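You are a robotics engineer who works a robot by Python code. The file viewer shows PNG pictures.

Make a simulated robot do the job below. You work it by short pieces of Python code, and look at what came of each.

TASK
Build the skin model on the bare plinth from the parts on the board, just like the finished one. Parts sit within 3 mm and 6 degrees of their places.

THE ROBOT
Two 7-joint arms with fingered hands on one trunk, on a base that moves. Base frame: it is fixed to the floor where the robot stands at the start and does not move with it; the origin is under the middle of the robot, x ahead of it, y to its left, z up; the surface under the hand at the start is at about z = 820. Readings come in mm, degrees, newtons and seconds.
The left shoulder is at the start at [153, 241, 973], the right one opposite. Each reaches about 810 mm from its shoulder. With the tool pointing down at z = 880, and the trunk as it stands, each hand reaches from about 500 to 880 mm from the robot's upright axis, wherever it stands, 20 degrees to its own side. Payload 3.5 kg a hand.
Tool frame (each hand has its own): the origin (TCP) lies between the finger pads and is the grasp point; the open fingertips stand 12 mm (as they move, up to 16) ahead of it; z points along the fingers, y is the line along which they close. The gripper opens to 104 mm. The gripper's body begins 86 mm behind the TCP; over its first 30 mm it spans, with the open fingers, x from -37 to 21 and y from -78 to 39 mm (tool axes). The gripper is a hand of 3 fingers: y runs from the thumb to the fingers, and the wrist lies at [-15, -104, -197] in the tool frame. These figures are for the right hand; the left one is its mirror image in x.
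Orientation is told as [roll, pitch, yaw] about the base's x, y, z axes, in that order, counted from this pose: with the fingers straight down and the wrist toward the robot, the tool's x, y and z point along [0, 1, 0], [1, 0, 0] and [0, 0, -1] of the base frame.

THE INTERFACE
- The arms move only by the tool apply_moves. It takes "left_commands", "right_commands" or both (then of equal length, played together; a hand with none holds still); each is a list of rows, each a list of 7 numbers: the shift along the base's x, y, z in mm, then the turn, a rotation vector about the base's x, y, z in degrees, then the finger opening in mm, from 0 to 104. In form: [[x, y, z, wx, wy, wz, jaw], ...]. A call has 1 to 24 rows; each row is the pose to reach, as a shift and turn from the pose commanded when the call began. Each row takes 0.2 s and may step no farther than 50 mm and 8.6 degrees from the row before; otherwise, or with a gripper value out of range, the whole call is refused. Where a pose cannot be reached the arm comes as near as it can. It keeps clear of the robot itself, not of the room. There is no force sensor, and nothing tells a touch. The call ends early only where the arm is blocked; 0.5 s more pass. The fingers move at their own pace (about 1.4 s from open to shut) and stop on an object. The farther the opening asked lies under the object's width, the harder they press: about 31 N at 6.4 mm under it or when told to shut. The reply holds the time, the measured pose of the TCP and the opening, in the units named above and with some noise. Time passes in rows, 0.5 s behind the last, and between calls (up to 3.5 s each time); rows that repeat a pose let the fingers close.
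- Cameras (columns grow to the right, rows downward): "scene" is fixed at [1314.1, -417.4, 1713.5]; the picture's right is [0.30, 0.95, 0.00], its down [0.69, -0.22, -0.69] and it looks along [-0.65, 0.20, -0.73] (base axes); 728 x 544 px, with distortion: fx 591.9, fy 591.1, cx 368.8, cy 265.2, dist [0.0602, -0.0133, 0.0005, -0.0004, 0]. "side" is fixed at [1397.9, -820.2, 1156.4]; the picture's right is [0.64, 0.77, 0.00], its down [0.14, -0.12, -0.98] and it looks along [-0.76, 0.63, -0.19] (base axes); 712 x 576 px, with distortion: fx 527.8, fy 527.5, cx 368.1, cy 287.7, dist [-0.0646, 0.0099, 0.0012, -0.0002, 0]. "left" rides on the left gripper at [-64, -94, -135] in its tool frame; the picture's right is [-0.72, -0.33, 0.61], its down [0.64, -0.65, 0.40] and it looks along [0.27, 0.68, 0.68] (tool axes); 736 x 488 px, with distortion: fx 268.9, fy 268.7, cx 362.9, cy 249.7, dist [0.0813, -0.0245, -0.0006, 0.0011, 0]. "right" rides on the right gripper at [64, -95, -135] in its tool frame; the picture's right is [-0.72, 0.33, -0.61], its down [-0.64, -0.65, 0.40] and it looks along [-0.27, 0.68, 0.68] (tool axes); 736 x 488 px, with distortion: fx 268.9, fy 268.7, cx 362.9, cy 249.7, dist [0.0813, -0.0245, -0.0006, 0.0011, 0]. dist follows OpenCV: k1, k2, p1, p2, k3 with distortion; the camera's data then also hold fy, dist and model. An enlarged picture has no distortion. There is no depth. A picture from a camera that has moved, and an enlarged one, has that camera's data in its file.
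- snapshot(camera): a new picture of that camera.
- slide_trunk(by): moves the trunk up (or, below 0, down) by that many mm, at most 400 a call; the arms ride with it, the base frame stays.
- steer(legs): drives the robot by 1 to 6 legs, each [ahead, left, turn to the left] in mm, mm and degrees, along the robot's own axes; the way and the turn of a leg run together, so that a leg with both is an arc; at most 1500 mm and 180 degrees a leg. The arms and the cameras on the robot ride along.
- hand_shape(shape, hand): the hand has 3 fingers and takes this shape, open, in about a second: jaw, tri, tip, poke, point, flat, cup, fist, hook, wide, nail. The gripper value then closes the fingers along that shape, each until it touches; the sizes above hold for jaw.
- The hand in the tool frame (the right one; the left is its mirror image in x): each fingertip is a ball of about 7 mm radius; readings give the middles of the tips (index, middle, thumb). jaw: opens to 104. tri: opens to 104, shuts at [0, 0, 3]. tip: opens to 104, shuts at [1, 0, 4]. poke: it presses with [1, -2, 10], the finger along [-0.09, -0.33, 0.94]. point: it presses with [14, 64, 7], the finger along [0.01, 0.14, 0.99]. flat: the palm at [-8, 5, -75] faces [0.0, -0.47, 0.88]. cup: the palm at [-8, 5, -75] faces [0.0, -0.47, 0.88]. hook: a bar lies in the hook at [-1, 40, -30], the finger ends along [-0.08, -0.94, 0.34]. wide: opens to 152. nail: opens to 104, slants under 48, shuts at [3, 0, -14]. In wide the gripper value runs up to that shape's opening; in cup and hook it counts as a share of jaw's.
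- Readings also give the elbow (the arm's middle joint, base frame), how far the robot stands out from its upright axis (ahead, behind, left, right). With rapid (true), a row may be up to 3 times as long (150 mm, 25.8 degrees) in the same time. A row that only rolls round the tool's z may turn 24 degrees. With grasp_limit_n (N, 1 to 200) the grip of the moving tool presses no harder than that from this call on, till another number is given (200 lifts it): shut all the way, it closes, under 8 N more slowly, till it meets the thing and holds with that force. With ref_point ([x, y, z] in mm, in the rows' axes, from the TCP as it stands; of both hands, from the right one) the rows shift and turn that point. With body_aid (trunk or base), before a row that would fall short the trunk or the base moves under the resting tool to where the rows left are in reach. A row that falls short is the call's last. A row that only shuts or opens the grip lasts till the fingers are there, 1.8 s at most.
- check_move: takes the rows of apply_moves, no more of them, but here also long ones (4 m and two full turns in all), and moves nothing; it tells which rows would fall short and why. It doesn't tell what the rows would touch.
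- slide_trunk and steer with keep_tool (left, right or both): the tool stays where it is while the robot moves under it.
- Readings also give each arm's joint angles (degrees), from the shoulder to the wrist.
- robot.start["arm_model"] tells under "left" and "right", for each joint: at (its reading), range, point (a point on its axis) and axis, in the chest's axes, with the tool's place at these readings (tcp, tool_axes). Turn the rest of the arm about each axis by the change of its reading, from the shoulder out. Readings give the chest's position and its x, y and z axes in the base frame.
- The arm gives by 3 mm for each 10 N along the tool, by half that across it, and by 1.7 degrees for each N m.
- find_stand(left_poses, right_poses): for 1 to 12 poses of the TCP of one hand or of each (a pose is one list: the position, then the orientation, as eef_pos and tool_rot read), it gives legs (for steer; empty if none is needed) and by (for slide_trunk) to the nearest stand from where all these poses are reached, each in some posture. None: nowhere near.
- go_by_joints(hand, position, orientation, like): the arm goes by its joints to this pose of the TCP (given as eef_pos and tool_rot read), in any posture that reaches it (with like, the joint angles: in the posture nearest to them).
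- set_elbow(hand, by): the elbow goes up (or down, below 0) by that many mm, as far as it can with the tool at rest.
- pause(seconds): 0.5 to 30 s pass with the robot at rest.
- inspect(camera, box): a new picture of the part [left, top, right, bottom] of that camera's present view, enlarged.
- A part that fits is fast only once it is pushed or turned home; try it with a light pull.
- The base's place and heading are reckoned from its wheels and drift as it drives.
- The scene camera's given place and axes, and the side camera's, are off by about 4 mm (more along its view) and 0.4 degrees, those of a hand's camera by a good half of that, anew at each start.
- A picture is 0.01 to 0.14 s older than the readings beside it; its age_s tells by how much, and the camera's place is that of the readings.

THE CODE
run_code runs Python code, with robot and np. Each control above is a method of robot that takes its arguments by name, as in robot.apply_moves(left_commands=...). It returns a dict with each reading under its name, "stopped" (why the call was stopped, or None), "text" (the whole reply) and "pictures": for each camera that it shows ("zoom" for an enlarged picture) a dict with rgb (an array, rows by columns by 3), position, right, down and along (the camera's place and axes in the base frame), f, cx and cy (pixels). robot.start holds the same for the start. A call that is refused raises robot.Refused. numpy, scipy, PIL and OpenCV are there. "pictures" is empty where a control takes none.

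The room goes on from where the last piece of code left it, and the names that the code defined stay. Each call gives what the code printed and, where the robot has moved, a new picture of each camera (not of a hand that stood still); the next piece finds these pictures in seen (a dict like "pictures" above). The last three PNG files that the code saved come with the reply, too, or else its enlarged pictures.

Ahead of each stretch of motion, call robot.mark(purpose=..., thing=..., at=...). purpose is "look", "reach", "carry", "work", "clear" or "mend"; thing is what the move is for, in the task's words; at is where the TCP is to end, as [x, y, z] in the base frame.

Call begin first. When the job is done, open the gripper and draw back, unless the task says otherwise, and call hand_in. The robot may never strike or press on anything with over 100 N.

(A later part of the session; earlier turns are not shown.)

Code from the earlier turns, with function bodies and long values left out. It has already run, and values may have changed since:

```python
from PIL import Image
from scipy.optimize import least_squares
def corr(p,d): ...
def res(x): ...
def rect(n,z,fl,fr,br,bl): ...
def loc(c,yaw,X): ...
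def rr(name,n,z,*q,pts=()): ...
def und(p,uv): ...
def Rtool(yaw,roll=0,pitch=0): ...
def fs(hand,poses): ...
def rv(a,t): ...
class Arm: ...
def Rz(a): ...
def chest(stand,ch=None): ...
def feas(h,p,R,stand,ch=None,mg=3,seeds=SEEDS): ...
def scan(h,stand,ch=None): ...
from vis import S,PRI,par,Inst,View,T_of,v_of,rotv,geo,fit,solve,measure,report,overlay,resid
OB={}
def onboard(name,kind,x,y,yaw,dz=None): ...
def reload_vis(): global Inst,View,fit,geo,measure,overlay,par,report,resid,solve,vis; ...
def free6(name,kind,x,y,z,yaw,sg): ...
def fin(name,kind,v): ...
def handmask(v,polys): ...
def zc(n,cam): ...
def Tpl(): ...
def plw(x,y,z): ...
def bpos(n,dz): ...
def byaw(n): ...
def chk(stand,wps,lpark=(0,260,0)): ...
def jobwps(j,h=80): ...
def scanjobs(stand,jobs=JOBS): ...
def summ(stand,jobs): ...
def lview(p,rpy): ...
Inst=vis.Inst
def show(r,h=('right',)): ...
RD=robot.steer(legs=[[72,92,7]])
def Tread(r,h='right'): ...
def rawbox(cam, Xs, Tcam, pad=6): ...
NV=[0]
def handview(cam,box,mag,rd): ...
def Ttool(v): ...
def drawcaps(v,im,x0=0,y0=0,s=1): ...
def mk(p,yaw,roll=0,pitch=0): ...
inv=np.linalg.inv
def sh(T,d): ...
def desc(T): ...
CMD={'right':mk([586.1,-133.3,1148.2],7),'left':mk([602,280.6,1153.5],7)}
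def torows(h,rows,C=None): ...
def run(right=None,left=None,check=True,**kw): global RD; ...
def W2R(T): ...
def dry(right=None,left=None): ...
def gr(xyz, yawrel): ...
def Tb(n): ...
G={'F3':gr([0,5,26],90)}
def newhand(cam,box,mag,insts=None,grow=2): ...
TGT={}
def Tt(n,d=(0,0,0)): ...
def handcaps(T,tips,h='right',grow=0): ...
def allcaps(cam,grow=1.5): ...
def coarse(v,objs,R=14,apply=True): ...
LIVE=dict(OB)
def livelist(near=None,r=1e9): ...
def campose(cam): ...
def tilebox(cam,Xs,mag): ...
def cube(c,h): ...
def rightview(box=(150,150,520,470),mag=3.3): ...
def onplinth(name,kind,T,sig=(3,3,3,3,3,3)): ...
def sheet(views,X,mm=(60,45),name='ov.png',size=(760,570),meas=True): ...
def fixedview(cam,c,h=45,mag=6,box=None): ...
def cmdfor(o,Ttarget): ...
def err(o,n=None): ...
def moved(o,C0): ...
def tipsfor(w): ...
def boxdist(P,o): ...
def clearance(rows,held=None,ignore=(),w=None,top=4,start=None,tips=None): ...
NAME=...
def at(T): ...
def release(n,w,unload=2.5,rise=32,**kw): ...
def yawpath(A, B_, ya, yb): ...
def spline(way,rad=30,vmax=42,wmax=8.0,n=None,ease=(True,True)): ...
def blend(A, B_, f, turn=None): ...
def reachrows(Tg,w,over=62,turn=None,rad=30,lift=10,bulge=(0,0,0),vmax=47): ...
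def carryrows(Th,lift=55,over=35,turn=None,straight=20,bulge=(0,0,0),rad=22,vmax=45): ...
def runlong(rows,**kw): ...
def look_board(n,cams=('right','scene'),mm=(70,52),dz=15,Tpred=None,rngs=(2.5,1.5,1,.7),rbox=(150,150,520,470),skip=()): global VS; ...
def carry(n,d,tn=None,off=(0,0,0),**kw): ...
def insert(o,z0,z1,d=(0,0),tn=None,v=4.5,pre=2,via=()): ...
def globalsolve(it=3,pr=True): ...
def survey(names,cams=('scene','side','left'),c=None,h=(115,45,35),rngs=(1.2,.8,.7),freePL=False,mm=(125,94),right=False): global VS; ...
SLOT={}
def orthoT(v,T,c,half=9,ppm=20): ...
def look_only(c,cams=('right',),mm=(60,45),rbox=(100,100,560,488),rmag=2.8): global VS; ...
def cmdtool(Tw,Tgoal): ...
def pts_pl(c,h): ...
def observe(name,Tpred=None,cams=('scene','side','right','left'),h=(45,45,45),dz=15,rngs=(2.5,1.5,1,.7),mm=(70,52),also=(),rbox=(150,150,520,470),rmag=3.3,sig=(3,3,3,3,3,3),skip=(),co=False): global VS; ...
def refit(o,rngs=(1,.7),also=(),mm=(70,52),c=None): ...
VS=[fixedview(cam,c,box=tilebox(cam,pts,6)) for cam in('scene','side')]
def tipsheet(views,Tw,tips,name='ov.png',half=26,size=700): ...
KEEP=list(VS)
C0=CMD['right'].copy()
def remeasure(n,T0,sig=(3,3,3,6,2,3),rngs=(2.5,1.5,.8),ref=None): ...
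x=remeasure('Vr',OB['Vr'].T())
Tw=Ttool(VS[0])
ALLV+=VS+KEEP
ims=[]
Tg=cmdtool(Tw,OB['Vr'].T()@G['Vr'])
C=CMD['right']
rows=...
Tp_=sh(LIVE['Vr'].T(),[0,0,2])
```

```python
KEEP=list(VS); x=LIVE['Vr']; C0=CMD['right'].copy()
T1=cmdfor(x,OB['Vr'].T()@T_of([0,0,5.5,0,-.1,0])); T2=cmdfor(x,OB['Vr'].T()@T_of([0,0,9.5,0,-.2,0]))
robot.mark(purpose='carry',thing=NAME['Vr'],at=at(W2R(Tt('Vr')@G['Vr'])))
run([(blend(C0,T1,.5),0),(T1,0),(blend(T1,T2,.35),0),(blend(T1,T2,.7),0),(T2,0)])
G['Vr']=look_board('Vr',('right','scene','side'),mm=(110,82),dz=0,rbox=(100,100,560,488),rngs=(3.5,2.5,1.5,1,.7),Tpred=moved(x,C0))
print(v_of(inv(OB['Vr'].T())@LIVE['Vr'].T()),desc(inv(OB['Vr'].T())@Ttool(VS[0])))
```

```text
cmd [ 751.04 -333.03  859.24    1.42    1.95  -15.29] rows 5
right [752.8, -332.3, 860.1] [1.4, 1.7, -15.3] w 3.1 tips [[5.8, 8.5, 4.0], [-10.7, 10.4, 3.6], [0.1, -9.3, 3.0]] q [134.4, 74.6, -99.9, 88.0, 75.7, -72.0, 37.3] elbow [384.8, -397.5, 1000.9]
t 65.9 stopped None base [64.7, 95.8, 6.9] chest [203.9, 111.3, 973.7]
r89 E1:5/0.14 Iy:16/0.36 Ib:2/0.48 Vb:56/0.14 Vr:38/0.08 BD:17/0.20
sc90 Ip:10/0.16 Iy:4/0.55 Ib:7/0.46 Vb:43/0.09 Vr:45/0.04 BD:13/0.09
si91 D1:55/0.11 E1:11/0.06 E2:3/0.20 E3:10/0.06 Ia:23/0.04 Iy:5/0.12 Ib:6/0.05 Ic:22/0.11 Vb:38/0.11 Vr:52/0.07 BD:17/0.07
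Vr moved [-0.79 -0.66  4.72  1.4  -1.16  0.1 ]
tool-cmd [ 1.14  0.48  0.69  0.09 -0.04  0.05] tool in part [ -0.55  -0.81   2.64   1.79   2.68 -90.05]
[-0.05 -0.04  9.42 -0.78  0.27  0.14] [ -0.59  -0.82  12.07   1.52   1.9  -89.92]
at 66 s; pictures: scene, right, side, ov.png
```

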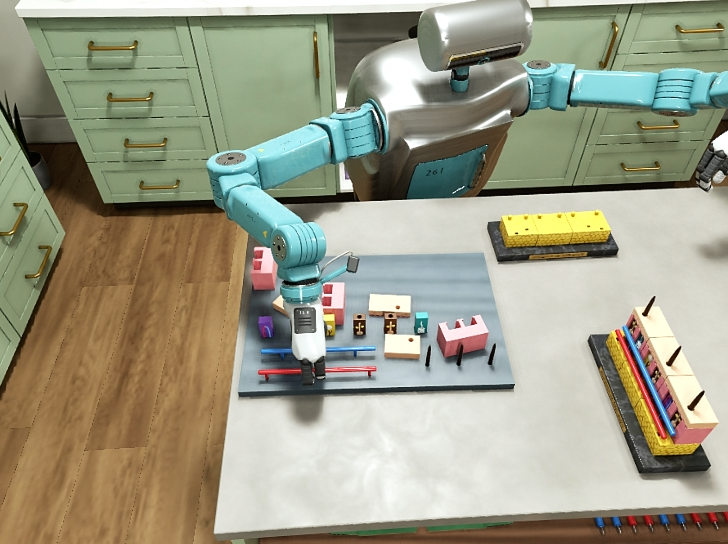

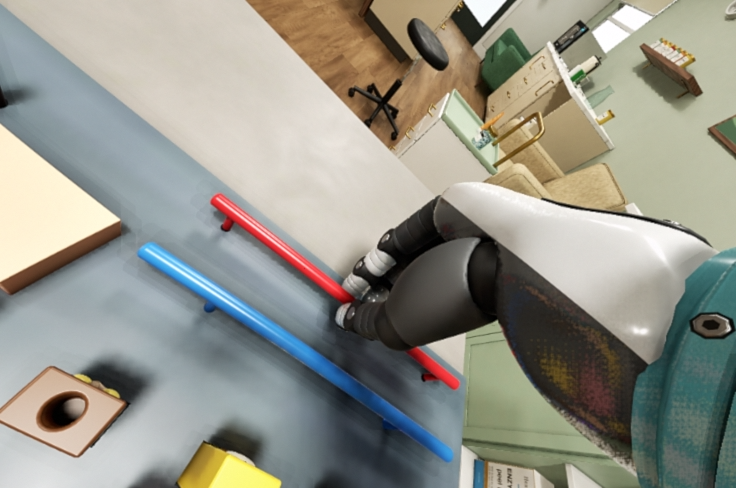

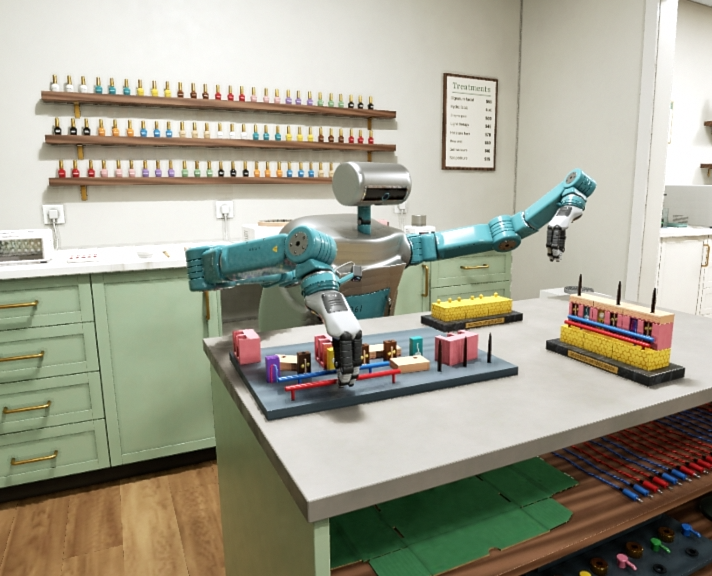

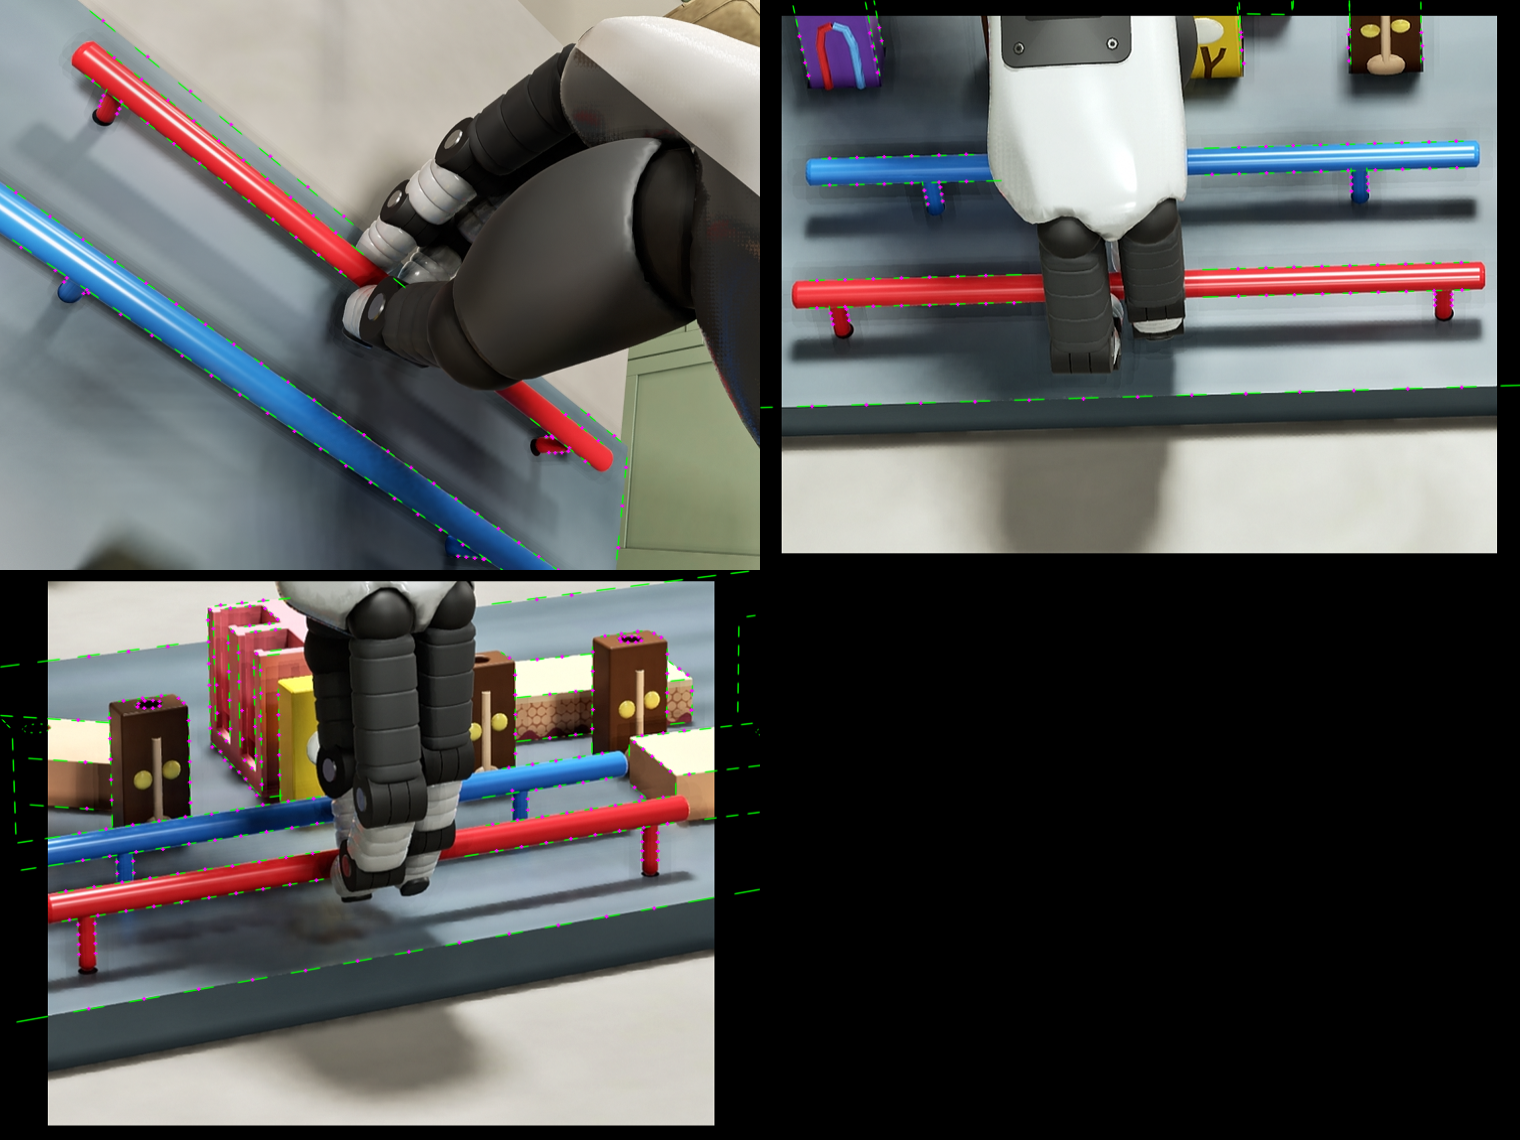

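```python
KEEP+=VS; S['dV'][5:]=[29.4,19.3]; PRI['dV'][0][5:]=[29.4,19.3]
Th,rows=carry('Vr',(0,0,15.5),off=(0.5,0.3,-1),lift=76,over=34,straight=25,vmax=40); print(len(rows))
runlong(rows)
o=observe('Vr',Tpred=Tt('Vr',(0,0,15.5)),h=(108,30,25),dz=-10,mm=(115,86),rbox=(120,120,520,440),rmag=4,sig=(3,3,3,8,3,3),rngs=(3,2,1.2,.8))
```

```text
clearance [('part-F1', 7.4, 21), ('part-F3', 7.5, 21), ('part-BD', 12.1, 2), ('hand-BD', 12.6, 1), ('hand-Vb', 13.1, 1)]
21
cmd [583.98 217.46 905.42   1.78   2.67 -12.87] rows 21
right [584.5, 217.5, 905.0] [1.8, 2.6, -13.1] w 5.5 tips [[6.8, 8.0, 3.1], [-10.7, 10.4, 3.6], [0.1, -9.3, 3.0]] q [144.7, -0.9, -94.3, 93.6, 89.2, -95.6, 112.3] elbow [505.1, -58.7, 1120.3]
t 70.7 stopped None base [64.7, 95.8, 6.9] chest [205.6, 110.8, 970.1]
sc93 F1:42/0.11 F2:21/0.22 F3:35/0.11 Vr:20/0.39 PL:25/0.18
si94 F1:53/0.18 F2:23/0.13 F3:38/0.09 Vr:33/0.40 PL:30/0.21 BD:8/0.30
r95 F1:13/0.06 F2:21/0.07 F3:40/0.08 Vr:29/0.51 PL:24/0.07 BD:4/0.02
l96 F1:31/0.07 F2:28/0.06 F3:62/0.05 Vr:31/0.21 PL:32/0.05 BD:5/0.11
Vr err [ 0.2  -0.94 16.41  7.82  1.2   0.83] sd [0.07 0.04 0.05 0.38 0.04 0.03]
tool-cmd [ 1.63  0.33 -0.05  0.12 -0.14 -0.2 ] tool in part [ -0.54  -0.59   2.77   3.15  -5.28 -91.11]
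at 71 s; pictures: scene, right, side, ov.png
```

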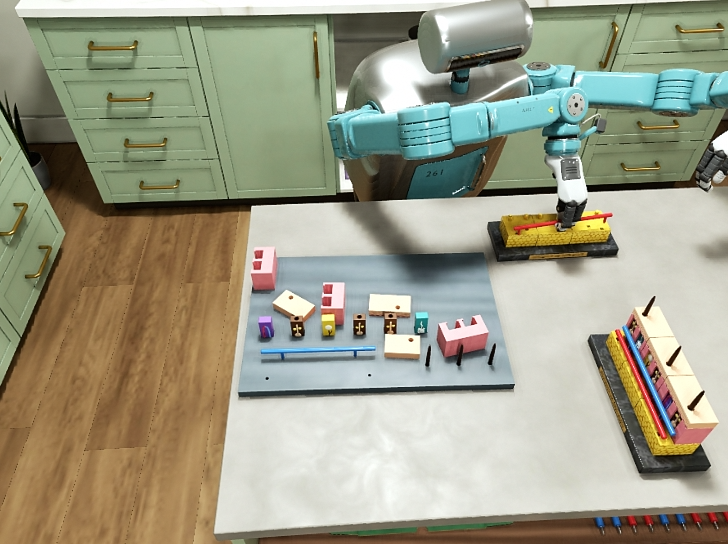

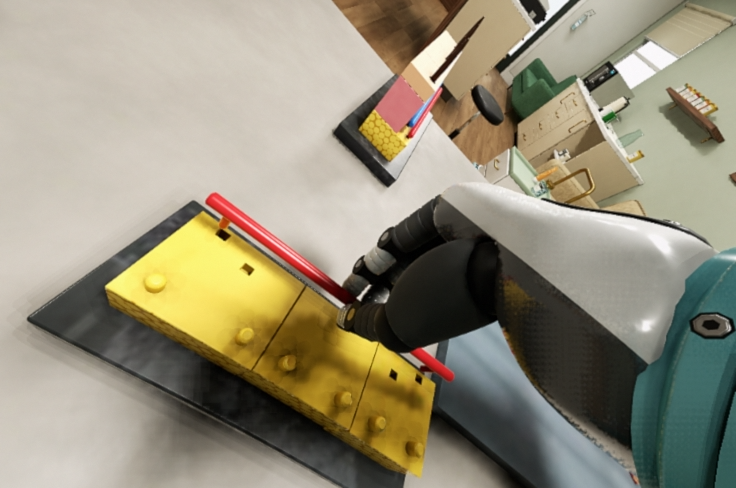

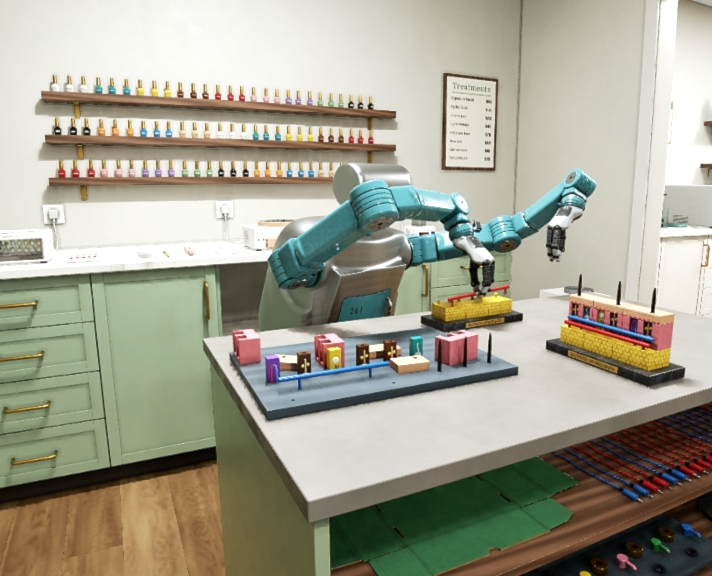

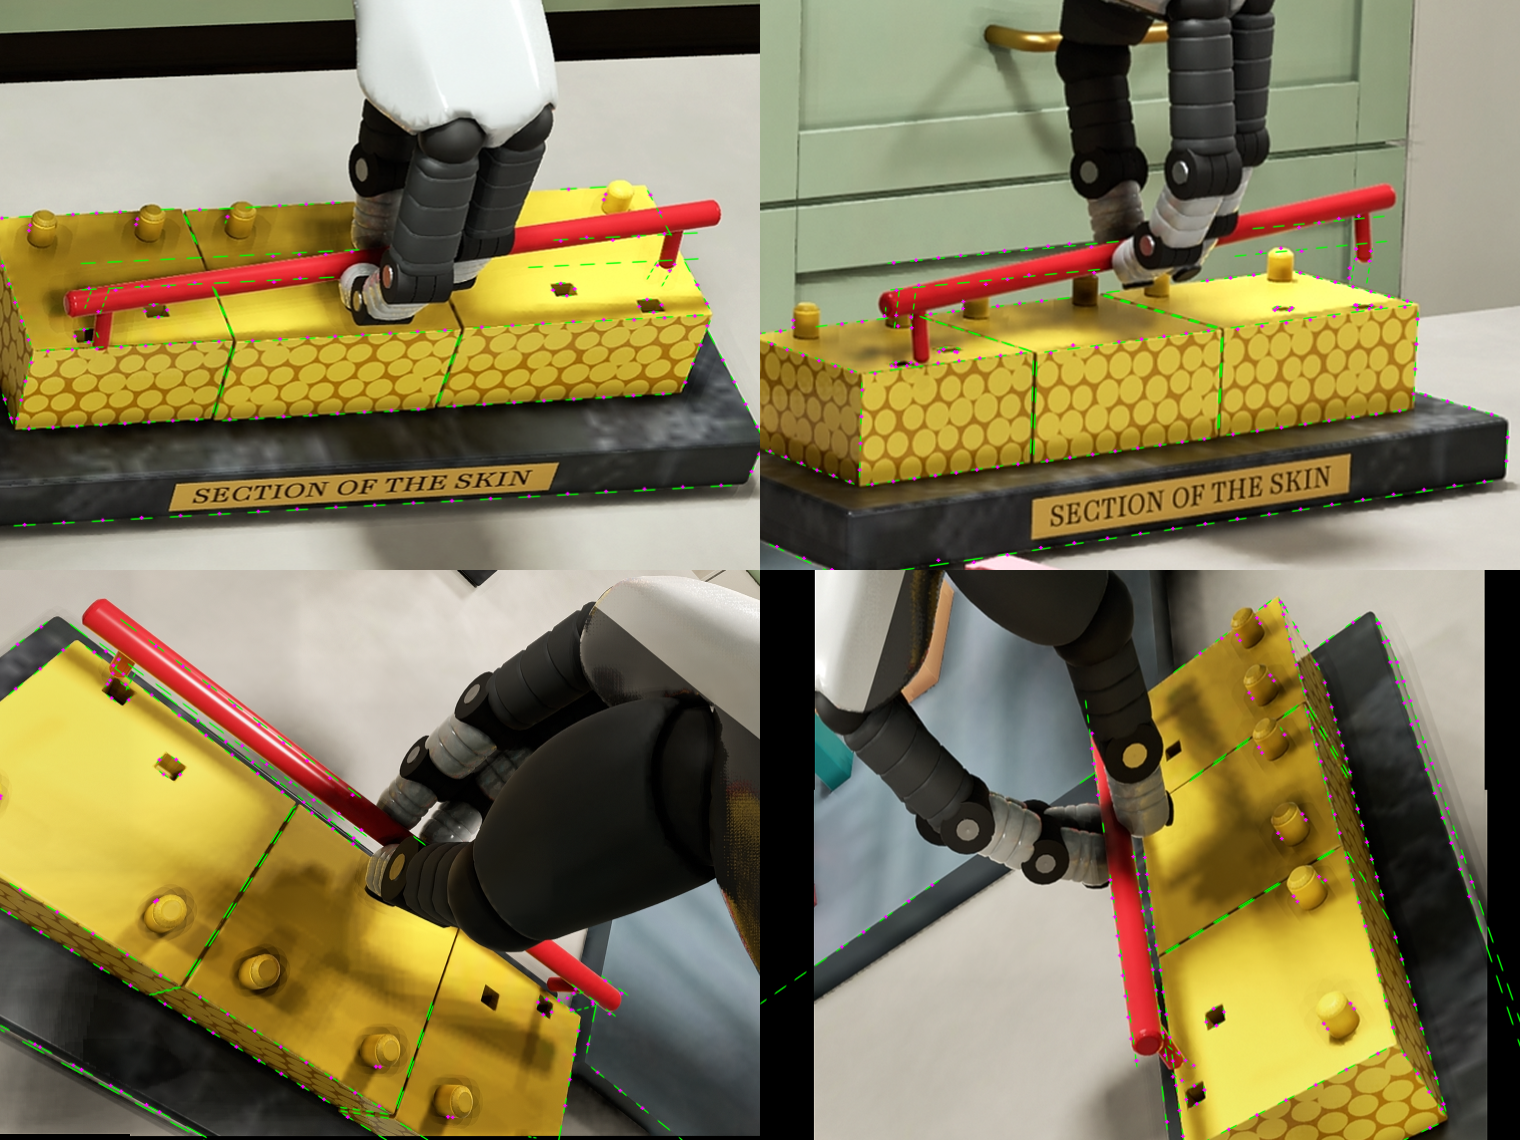

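```python
def sheetpx(v,X,mm,uv,size=(760,570)):
    z=v.proj(np.array([X],float))[1][0]; ppm=v.p['f']/z; hf=(mm[0]*ppm,mm[1]*ppm); s=size[0]/(2*hf[0])
    u=v.proj(np.array([X],float))[0][0]; x0=int(u[0]-hf[0]);y0=int(u[1]-hf[1])
    w,h=int(2*hf[0]*s),int(2*hf[1]*s)
    return np.array([x0+(uv[0]%size[0])*w/size[0]/s,y0+(uv[1]%size[1])*h/size[1]/s])
def initpts(o,X,mm,picks):
    def f(x):
        S[o.k][:]=x; T=o.T(); return np.concatenate([VS[i].proj((T@np.r_[p,1])[None,:3])[0][0]-sheetpx(VS[i],X,mm,uv) for i,p,uv in picks])
    r=least_squares(f,S[o.k].copy()); f(r.x); PRI[o.k][0][:]=r.x; print('init',err(o,SLOT.get(o.name,o.name)),np.abs(r.fun).max())
Xc=Tt('Vr',(0,0,15.5))[:3,3]+[0,0,-10]
initpts(o,Xc,(115,86),[(0,(-100,0,0),(71,302)),(0,(100,0,0),(717,211)),(0,(-88,0,-19),(101,346)),(0,(88,0,-19),(668,264)),
 (1,(-100,0,0),(887,305)),(1,(100,0,0),(1391,195)),(1,(-88,0,-19),(921,361)),(1,(88,0,-19),(1364,260)),(3,(100,0,0),(1148,1043))])
refit(o,(2,1.2,.8,.6),mm=(115,86),c=Xc)
def legerr(o,n):
    xl=S['dV'][3] if n=='Vb' else S['dV'][4]; l=S['dV'][5] if n=='Vb' else S['dV'][6]; h=S['dFh']; out=[]
    for sx,f,hx in ((-1,'F1',h[3] if n=='Vb' else h[4]),(1,'F3',h[5] if n=='Vb' else h[6])):
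        hole=(inv(Tpl())@LIVE[f].T()@[hx,h[1] if n=='Vb' else h[2],S['dF'][1],1])[:3]; tip=(inv(Tpl())@o.T()@[sx*xl,0,-l,1])[:3]; out.append(hole); print('leg',sx,'tip-hole',tip-hole)
    return out
holes=legerr(o,'Vr'); print(holes)
```

```text
init [ 0.98 -0.51 17.78 -3.63 -4.09  3.19] 2.759305166732929
sc93 F1:39/0.11 F2:21/0.19 F3:36/0.10 Vr:46/0.04 PL:25/0.16
si94 F1:52/0.16 F2:22/0.15 F3:38/0.09 Vr:49/0.17 PL:30/0.22 BD:8/0.30
r95 F1:13/0.07 F2:21/0.02 F3:40/0.06 Vr:33/0.06 PL:28/0.05 BD:4/0.02
l96 F1:31/0.07 F2:27/0.07 F3:62/0.05 Vr:33/0.15 PL:34/0.07 BD:5/0.09
Vr err [ 0.32 -0.72 17.37 -4.77 -4.11  2.98] sd [0.04 0.02 0.03 0.19 0.02 0.02]
tool-cmd [ 1.55  0.4  -0.14  0.08 -0.25 -0.22] tool in part [ -0.49  -1.21   1.57  -2.29   7.17 -93.6 ]
leg -1 tip-hole [ 1.96 -7.48  1.41]
leg 1 tip-hole [ 1.62  2.23 13.36]
[array([-87.82, -24.11,  34.16]), array([ 87.74, -24.18,  34.03])]
at 71 s; pictures: ov.png
```

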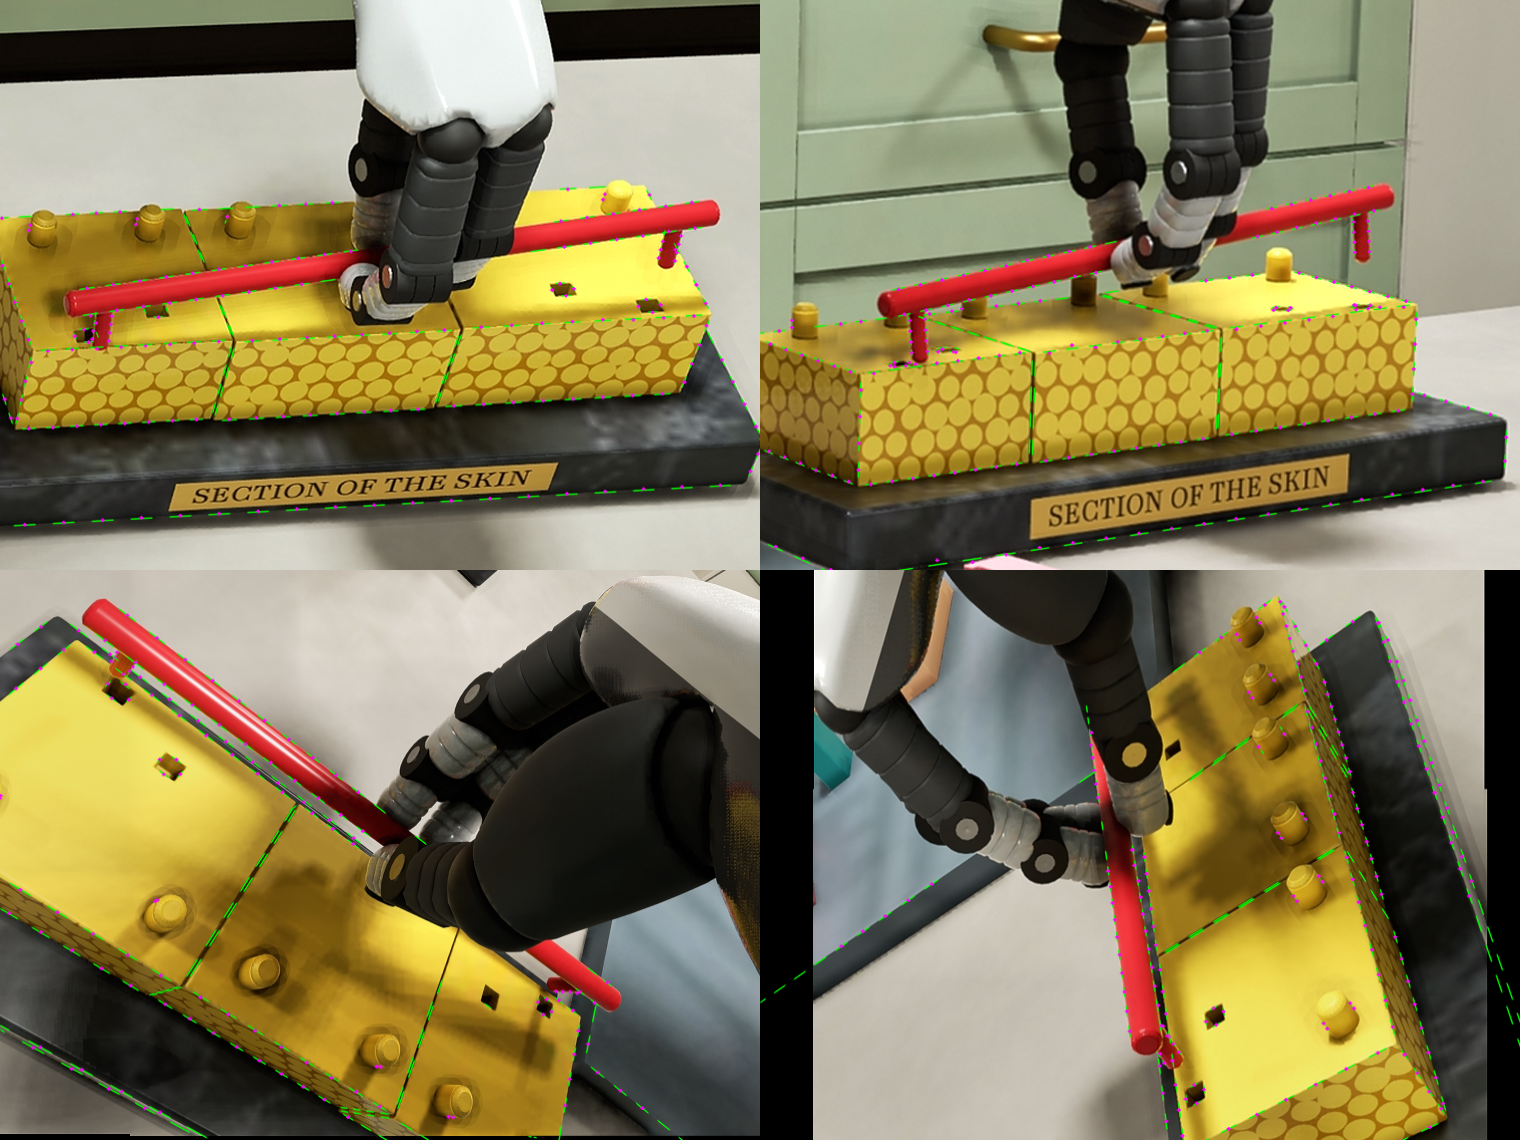

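```python
KEEP+=VS
TGT['Vr']=[-0.04,-24.15,43.4]
C0=CMD['right'].copy(); T1=cmdfor(o,Tt('Vr',(0,0,17))); T2=cmdfor(o,Tt('Vr',(0,0,13.3)))
run([(blend(C0,T1,f),0) for f in(.2,.55,.88)]+[(blend(T1,T2,.5),0),(T2,0)])
o=observe('Vr',Tpred=Tt('Vr',(0,0,13.3)),h=(108,30,25),dz=-10,mm=(115,86),rbox=(120,120,520,440),rmag=4,sig=(3,3,3,8,3,3),rngs=(3,2,1.2,.8,.6)); legerr(o,'Vr');
```

```text
cmd [583.02 217.4  901.56  -2.37   7.42 -16.21] rows 5
right [582.6, 217.8, 900.4] [-2.4, 7.5, -16.0] w 4.4 tips [[6.8, 8.0, 3.1], [-10.7, 10.4, 3.6], [-0.6, -9.4, 3.3]] q [143.1, -3.3, -94.0, 86.4, 93.6, -98.9, 108.4] elbow [506.2, -48.1, 1113.4]
t 72.0 stopped None base [64.7, 95.8, 6.9] chest [205.6, 110.8, 970.1]
sc98 F1:43/0.10 F2:19/0.23 F3:35/0.10 Vr:47/0.11 PL:25/0.16
si99 F1:54/0.20 F2:23/0.17 F3:36/0.08 Vr:50/0.06 PL:31/0.20 BD:7/0.38
r100 F1:18/0.04 F2:21/0.11 F3:37/0.05 Vr:34/0.06 PL:14/0.01 BD:6/0.04
l101 F1:32/0.03 F2:24/0.08 F3:62/0.07 Vr:29/0.11 PL:32/0.04 BD:6/0.13
Vr err [-0.57  0.54 13.09 -2.4   0.5  -1.33] sd [0.04 0.03 0.03 0.2  0.02 0.02]
tool-cmd [ 1.21 -0.4  -0.42 -0.05  0.12  0.2 ] tool in part [ -0.65  -1.66   1.59  -2.04   9.98 -91.81]
leg -1 tip-hole [-0.88  1.76  3.73]
leg 1 tip-hole [-0.61 -2.3   2.5 ]
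at 72 s; pictures: scene, right, side, ov.png
```

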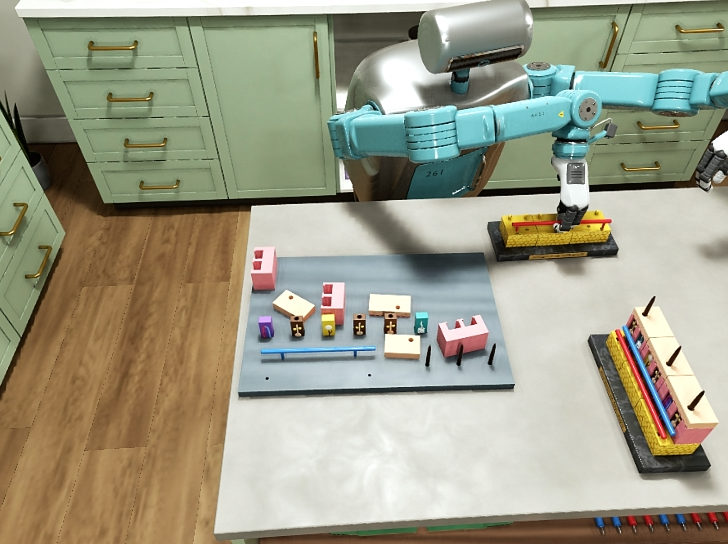

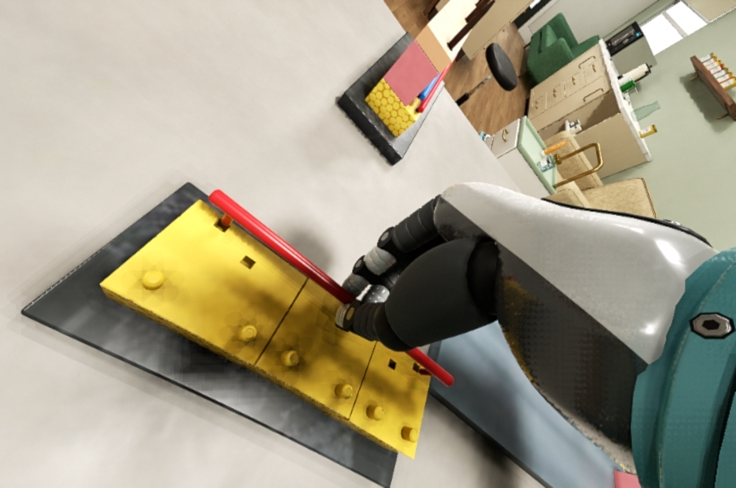

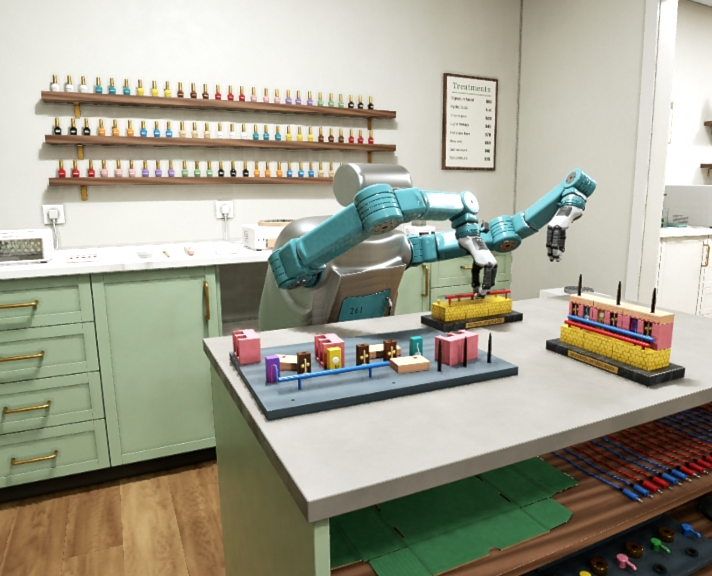

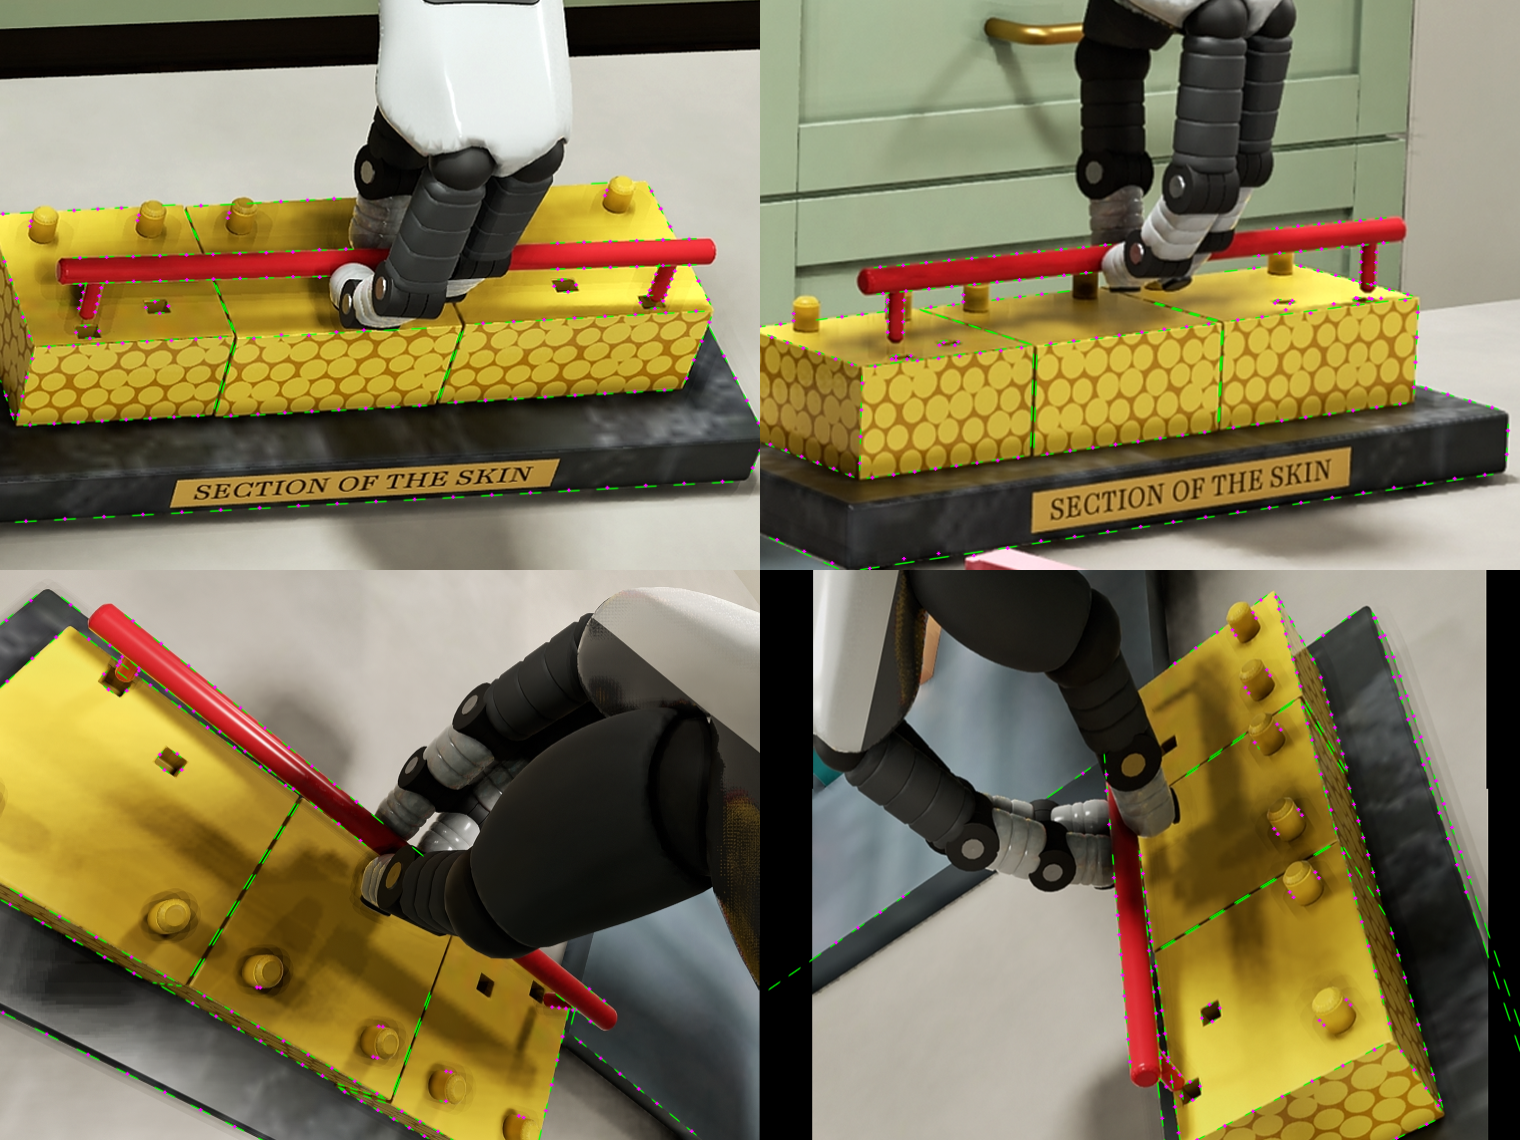

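```python
KEEP+=VS
def Tleg(n,z,roll=0,dy=0,pitch=0):
    l=S['dV'][5] if n=='Vb' else S['dV'][6]
    return Tt(n,(0,dy,z))@T_of([0,0,-l,0,0,0])@T_of([0,0,0,roll,pitch,0])@T_of([0,0,l,0,0,0])
C0=CMD['right'].copy(); T1=cmdfor(o,Tleg('Vr',12.3,-0.8)); T2=cmdfor(o,Tleg('Vr',8.3,-0.8))
run([(blend(C0,T1,.6),0),(T1,0),(blend(T1,T2,.25),0),(blend(T1,T2,.65),0),(T2,0)])
o=observe('Vr',Tpred=Tleg('Vr',8.5,-.8),h=(108,30,25),dz=-10,mm=(115,86),rbox=(120,120,520,440),rmag=4,sig=(3,3,3,8,3,3),rngs=(3,2,1.2,.8,.6)); legerr(o,'Vr');
```

```text
cmd [583.48 217.88 896.75  -1.98   9.05 -14.82] rows 5
right [584.9, 218.1, 895.0] [-1.9, 9.1, -14.8] w 4.4 tips [[6.8, 8.0, 3.1], [-10.7, 10.4, 3.6], [-0.6, -9.4, 3.3]] q [141.7, -2.4, -93.8, 86.5, 93.5, -97.8, 107.1] elbow [506.6, -51.5, 1108.6]
t 73.4 stopped None base [64.7, 95.8, 6.9] chest [205.6, 110.8, 970.1]
sc103 F1:42/0.11 F2:17/0.18 F3:29/0.06 Vr:44/0.15 PL:25/0.12
si104 F1:51/0.17 F2:16/0.19 F3:34/0.08 Vr:46/0.09 PL:31/0.20 BD:7/0.40
r105 F1:19/0.05 F2:21/0.07 F3:30/0.06 Vr:33/0.09 PL:13/0.03 BD:6/0.01
l106 F1:32/0.04 F2:22/0.08 F3:56/0.06 Vr:30/0.13 PL:35/0.04 BD:5/0.05
Vr err [ 0.65 -0.97  7.38  0.64 -1.06 -0.11] sd [0.04 0.03 0.03 0.25 0.02 0.02]
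tool-cmd [ 2.35 -0.05 -1.32  0.13  0.19 -0.07] tool in part [ -0.72  -1.42   1.7   -2.88   8.58 -92.12]
leg -1 tip-hole [ 0.86 -0.6  -4.29]
leg 1 tip-hole [ 1.15 -0.91 -0.92]
at 73 s; pictures: scene, right, side, ov.png
```

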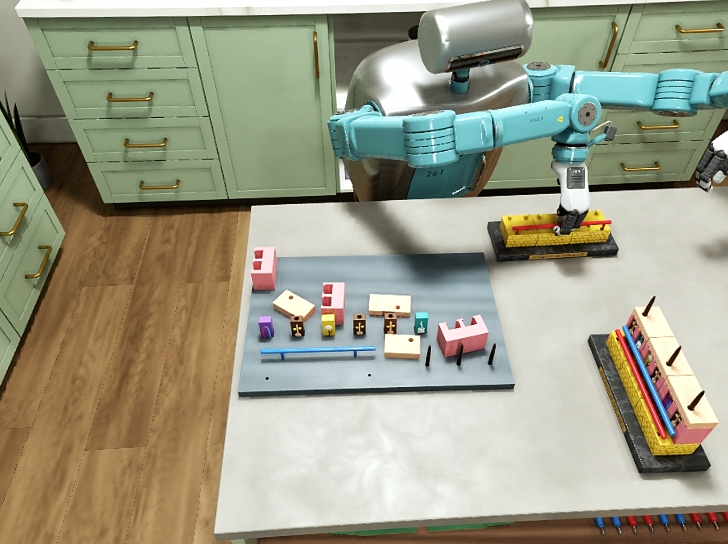

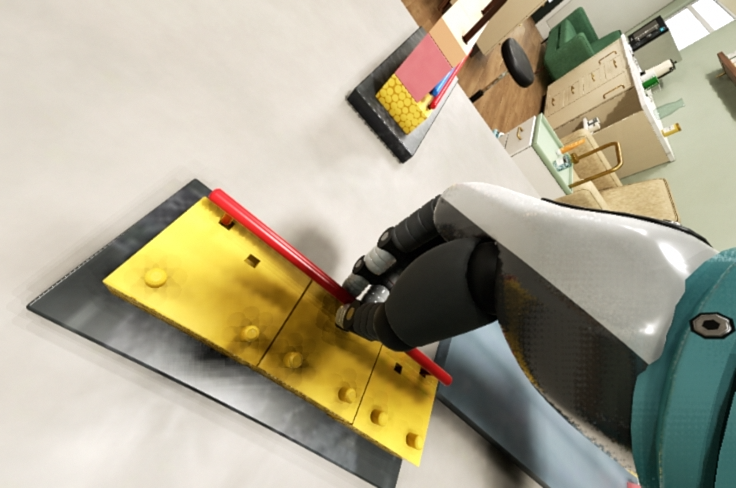

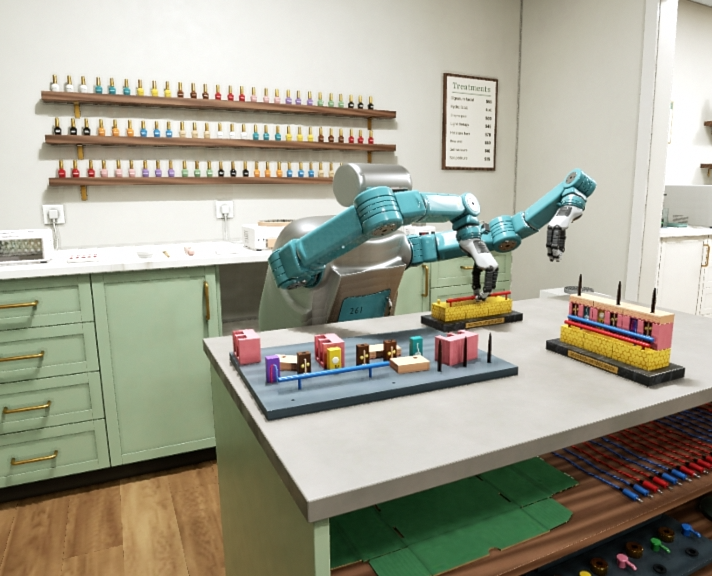

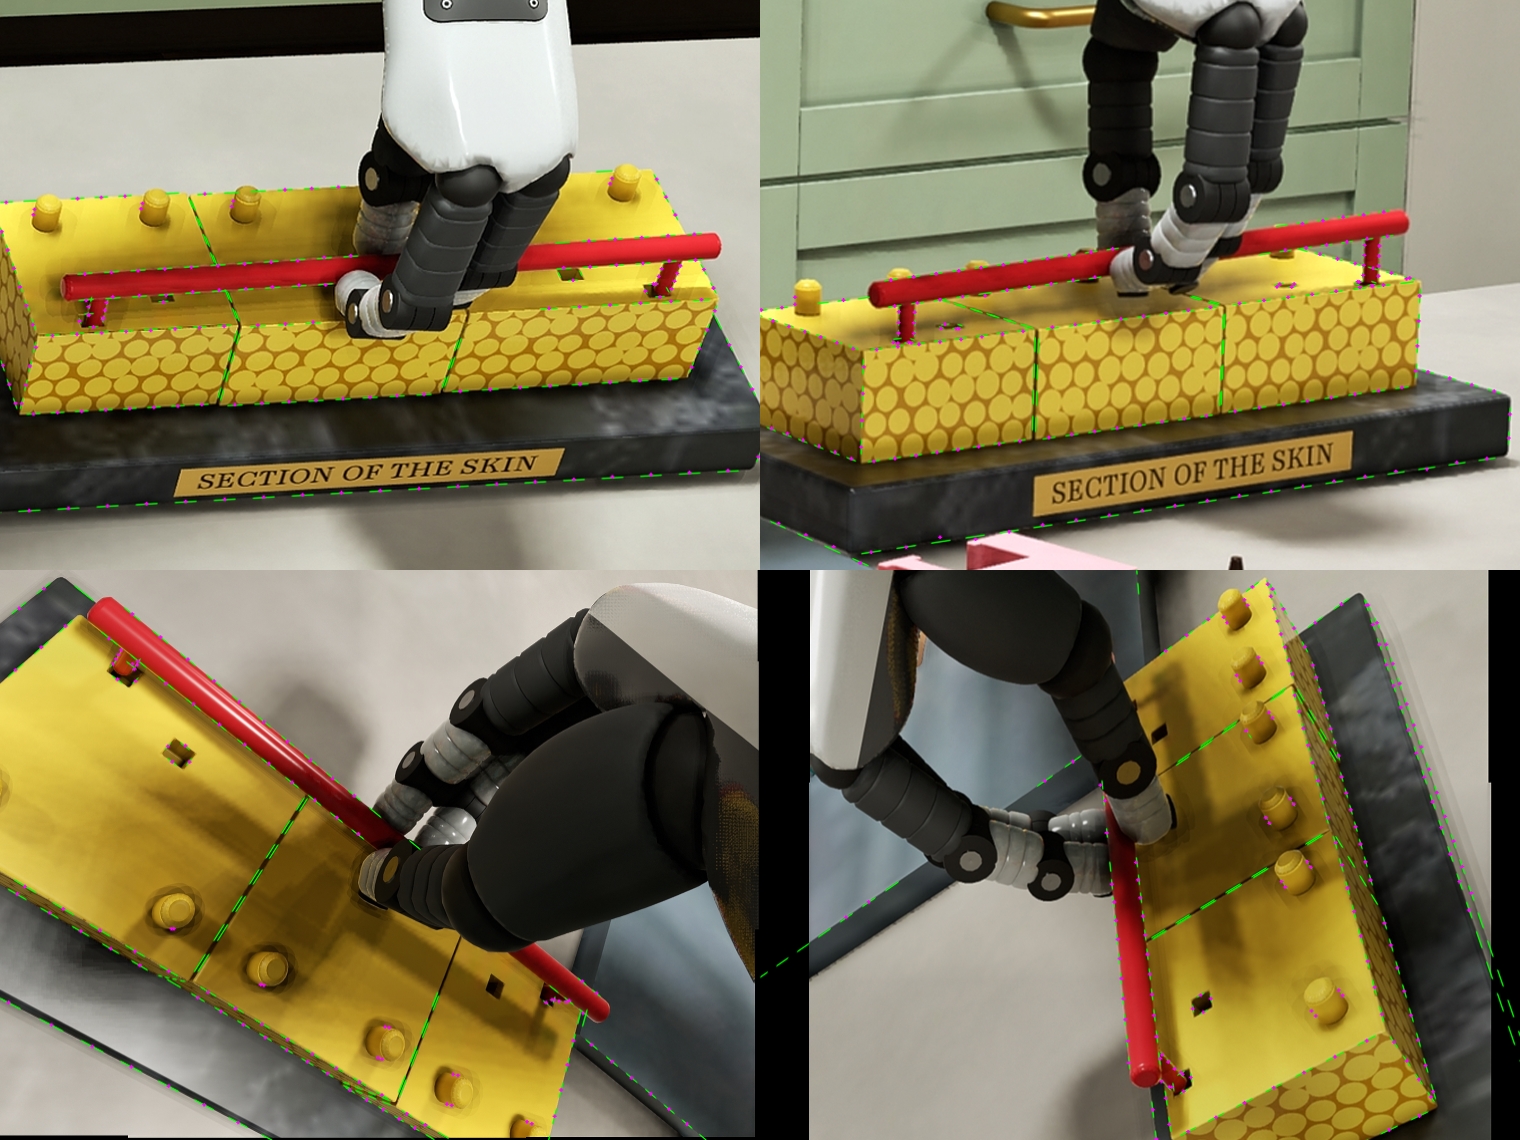

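```python
KEEP+=VS
C0=CMD['right'].copy(); T1=cmdfor(o,Tleg('Vr',7.0,0.3,0.2)); T2=cmdfor(o,Tleg('Vr',0.2,0.3,0.1))
run([(blend(C0,T1,.7),0),(T1,0)]+[(blend(T1,T2,f),0) for f in(.15,.4,.65,.87,1)])
o=observe('Vr',Tpred=Tleg('Vr',0.5,0),h=(108,30,25),dz=-5,mm=(115,86),rbox=(120,120,520,440),rmag=4,sig=(3,3,3,8,3,3),rngs=(3,2,1.2,.8,.6)); legerr(o,'Vr');
```

```text
cmd [582.39 217.51 889.59  -3.04   8.68 -14.87] rows 7
right [582.8, 217.1, 890.2] [-2.9, 8.8, -14.9] w 4.4 tips [[5.3, 10.0, 4.2], [-10.7, 10.4, 3.6], [0.3, -8.9, 3.9]] q [141.4, -3.1, -94.3, 86.8, 93.2, -98.1, 107.5] elbow [511.8, -48.0, 1104.8]
t 75.1 stopped None base [64.7, 95.8, 6.9] chest [205.6, 110.8, 970.1]
sc108 F1:41/0.10 F2:16/0.14 F3:28/0.11 Vr:35/0.12 PL:25/0.07
si109 F1:52/0.16 F2:13/0.21 F3:30/0.10 Vr:38/0.07 PL:29/0.25 BD:8/0.41
r110 F1:18/0.03 F2:21/0.08 F3:27/0.06 Vr:27/0.12 PL:14/0.02 BD:6/0.01
l111 F1:31/0.03 F2:21/0.08 F3:52/0.06 Vr:24/0.13 PL:37/0.04 BD:6/0.14
Vr err [0.56 0.01 0.69 9.86 0.56 0.  ] sd [0.14 0.03 0.03 1.13 0.02 0.02]
tool-cmd [ 1.68 -0.01 -0.54  0.17  0.13 -0.09] tool in part [ -1.38  -0.42   2.07  -1.92  -1.02 -92.08]
leg -1 tip-hole [ 0.22  3.2  -8.23]
leg 1 tip-hole [ 0.53  3.42 -9.81]
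at 75 s; pictures: scene, right, side, ov.png
```

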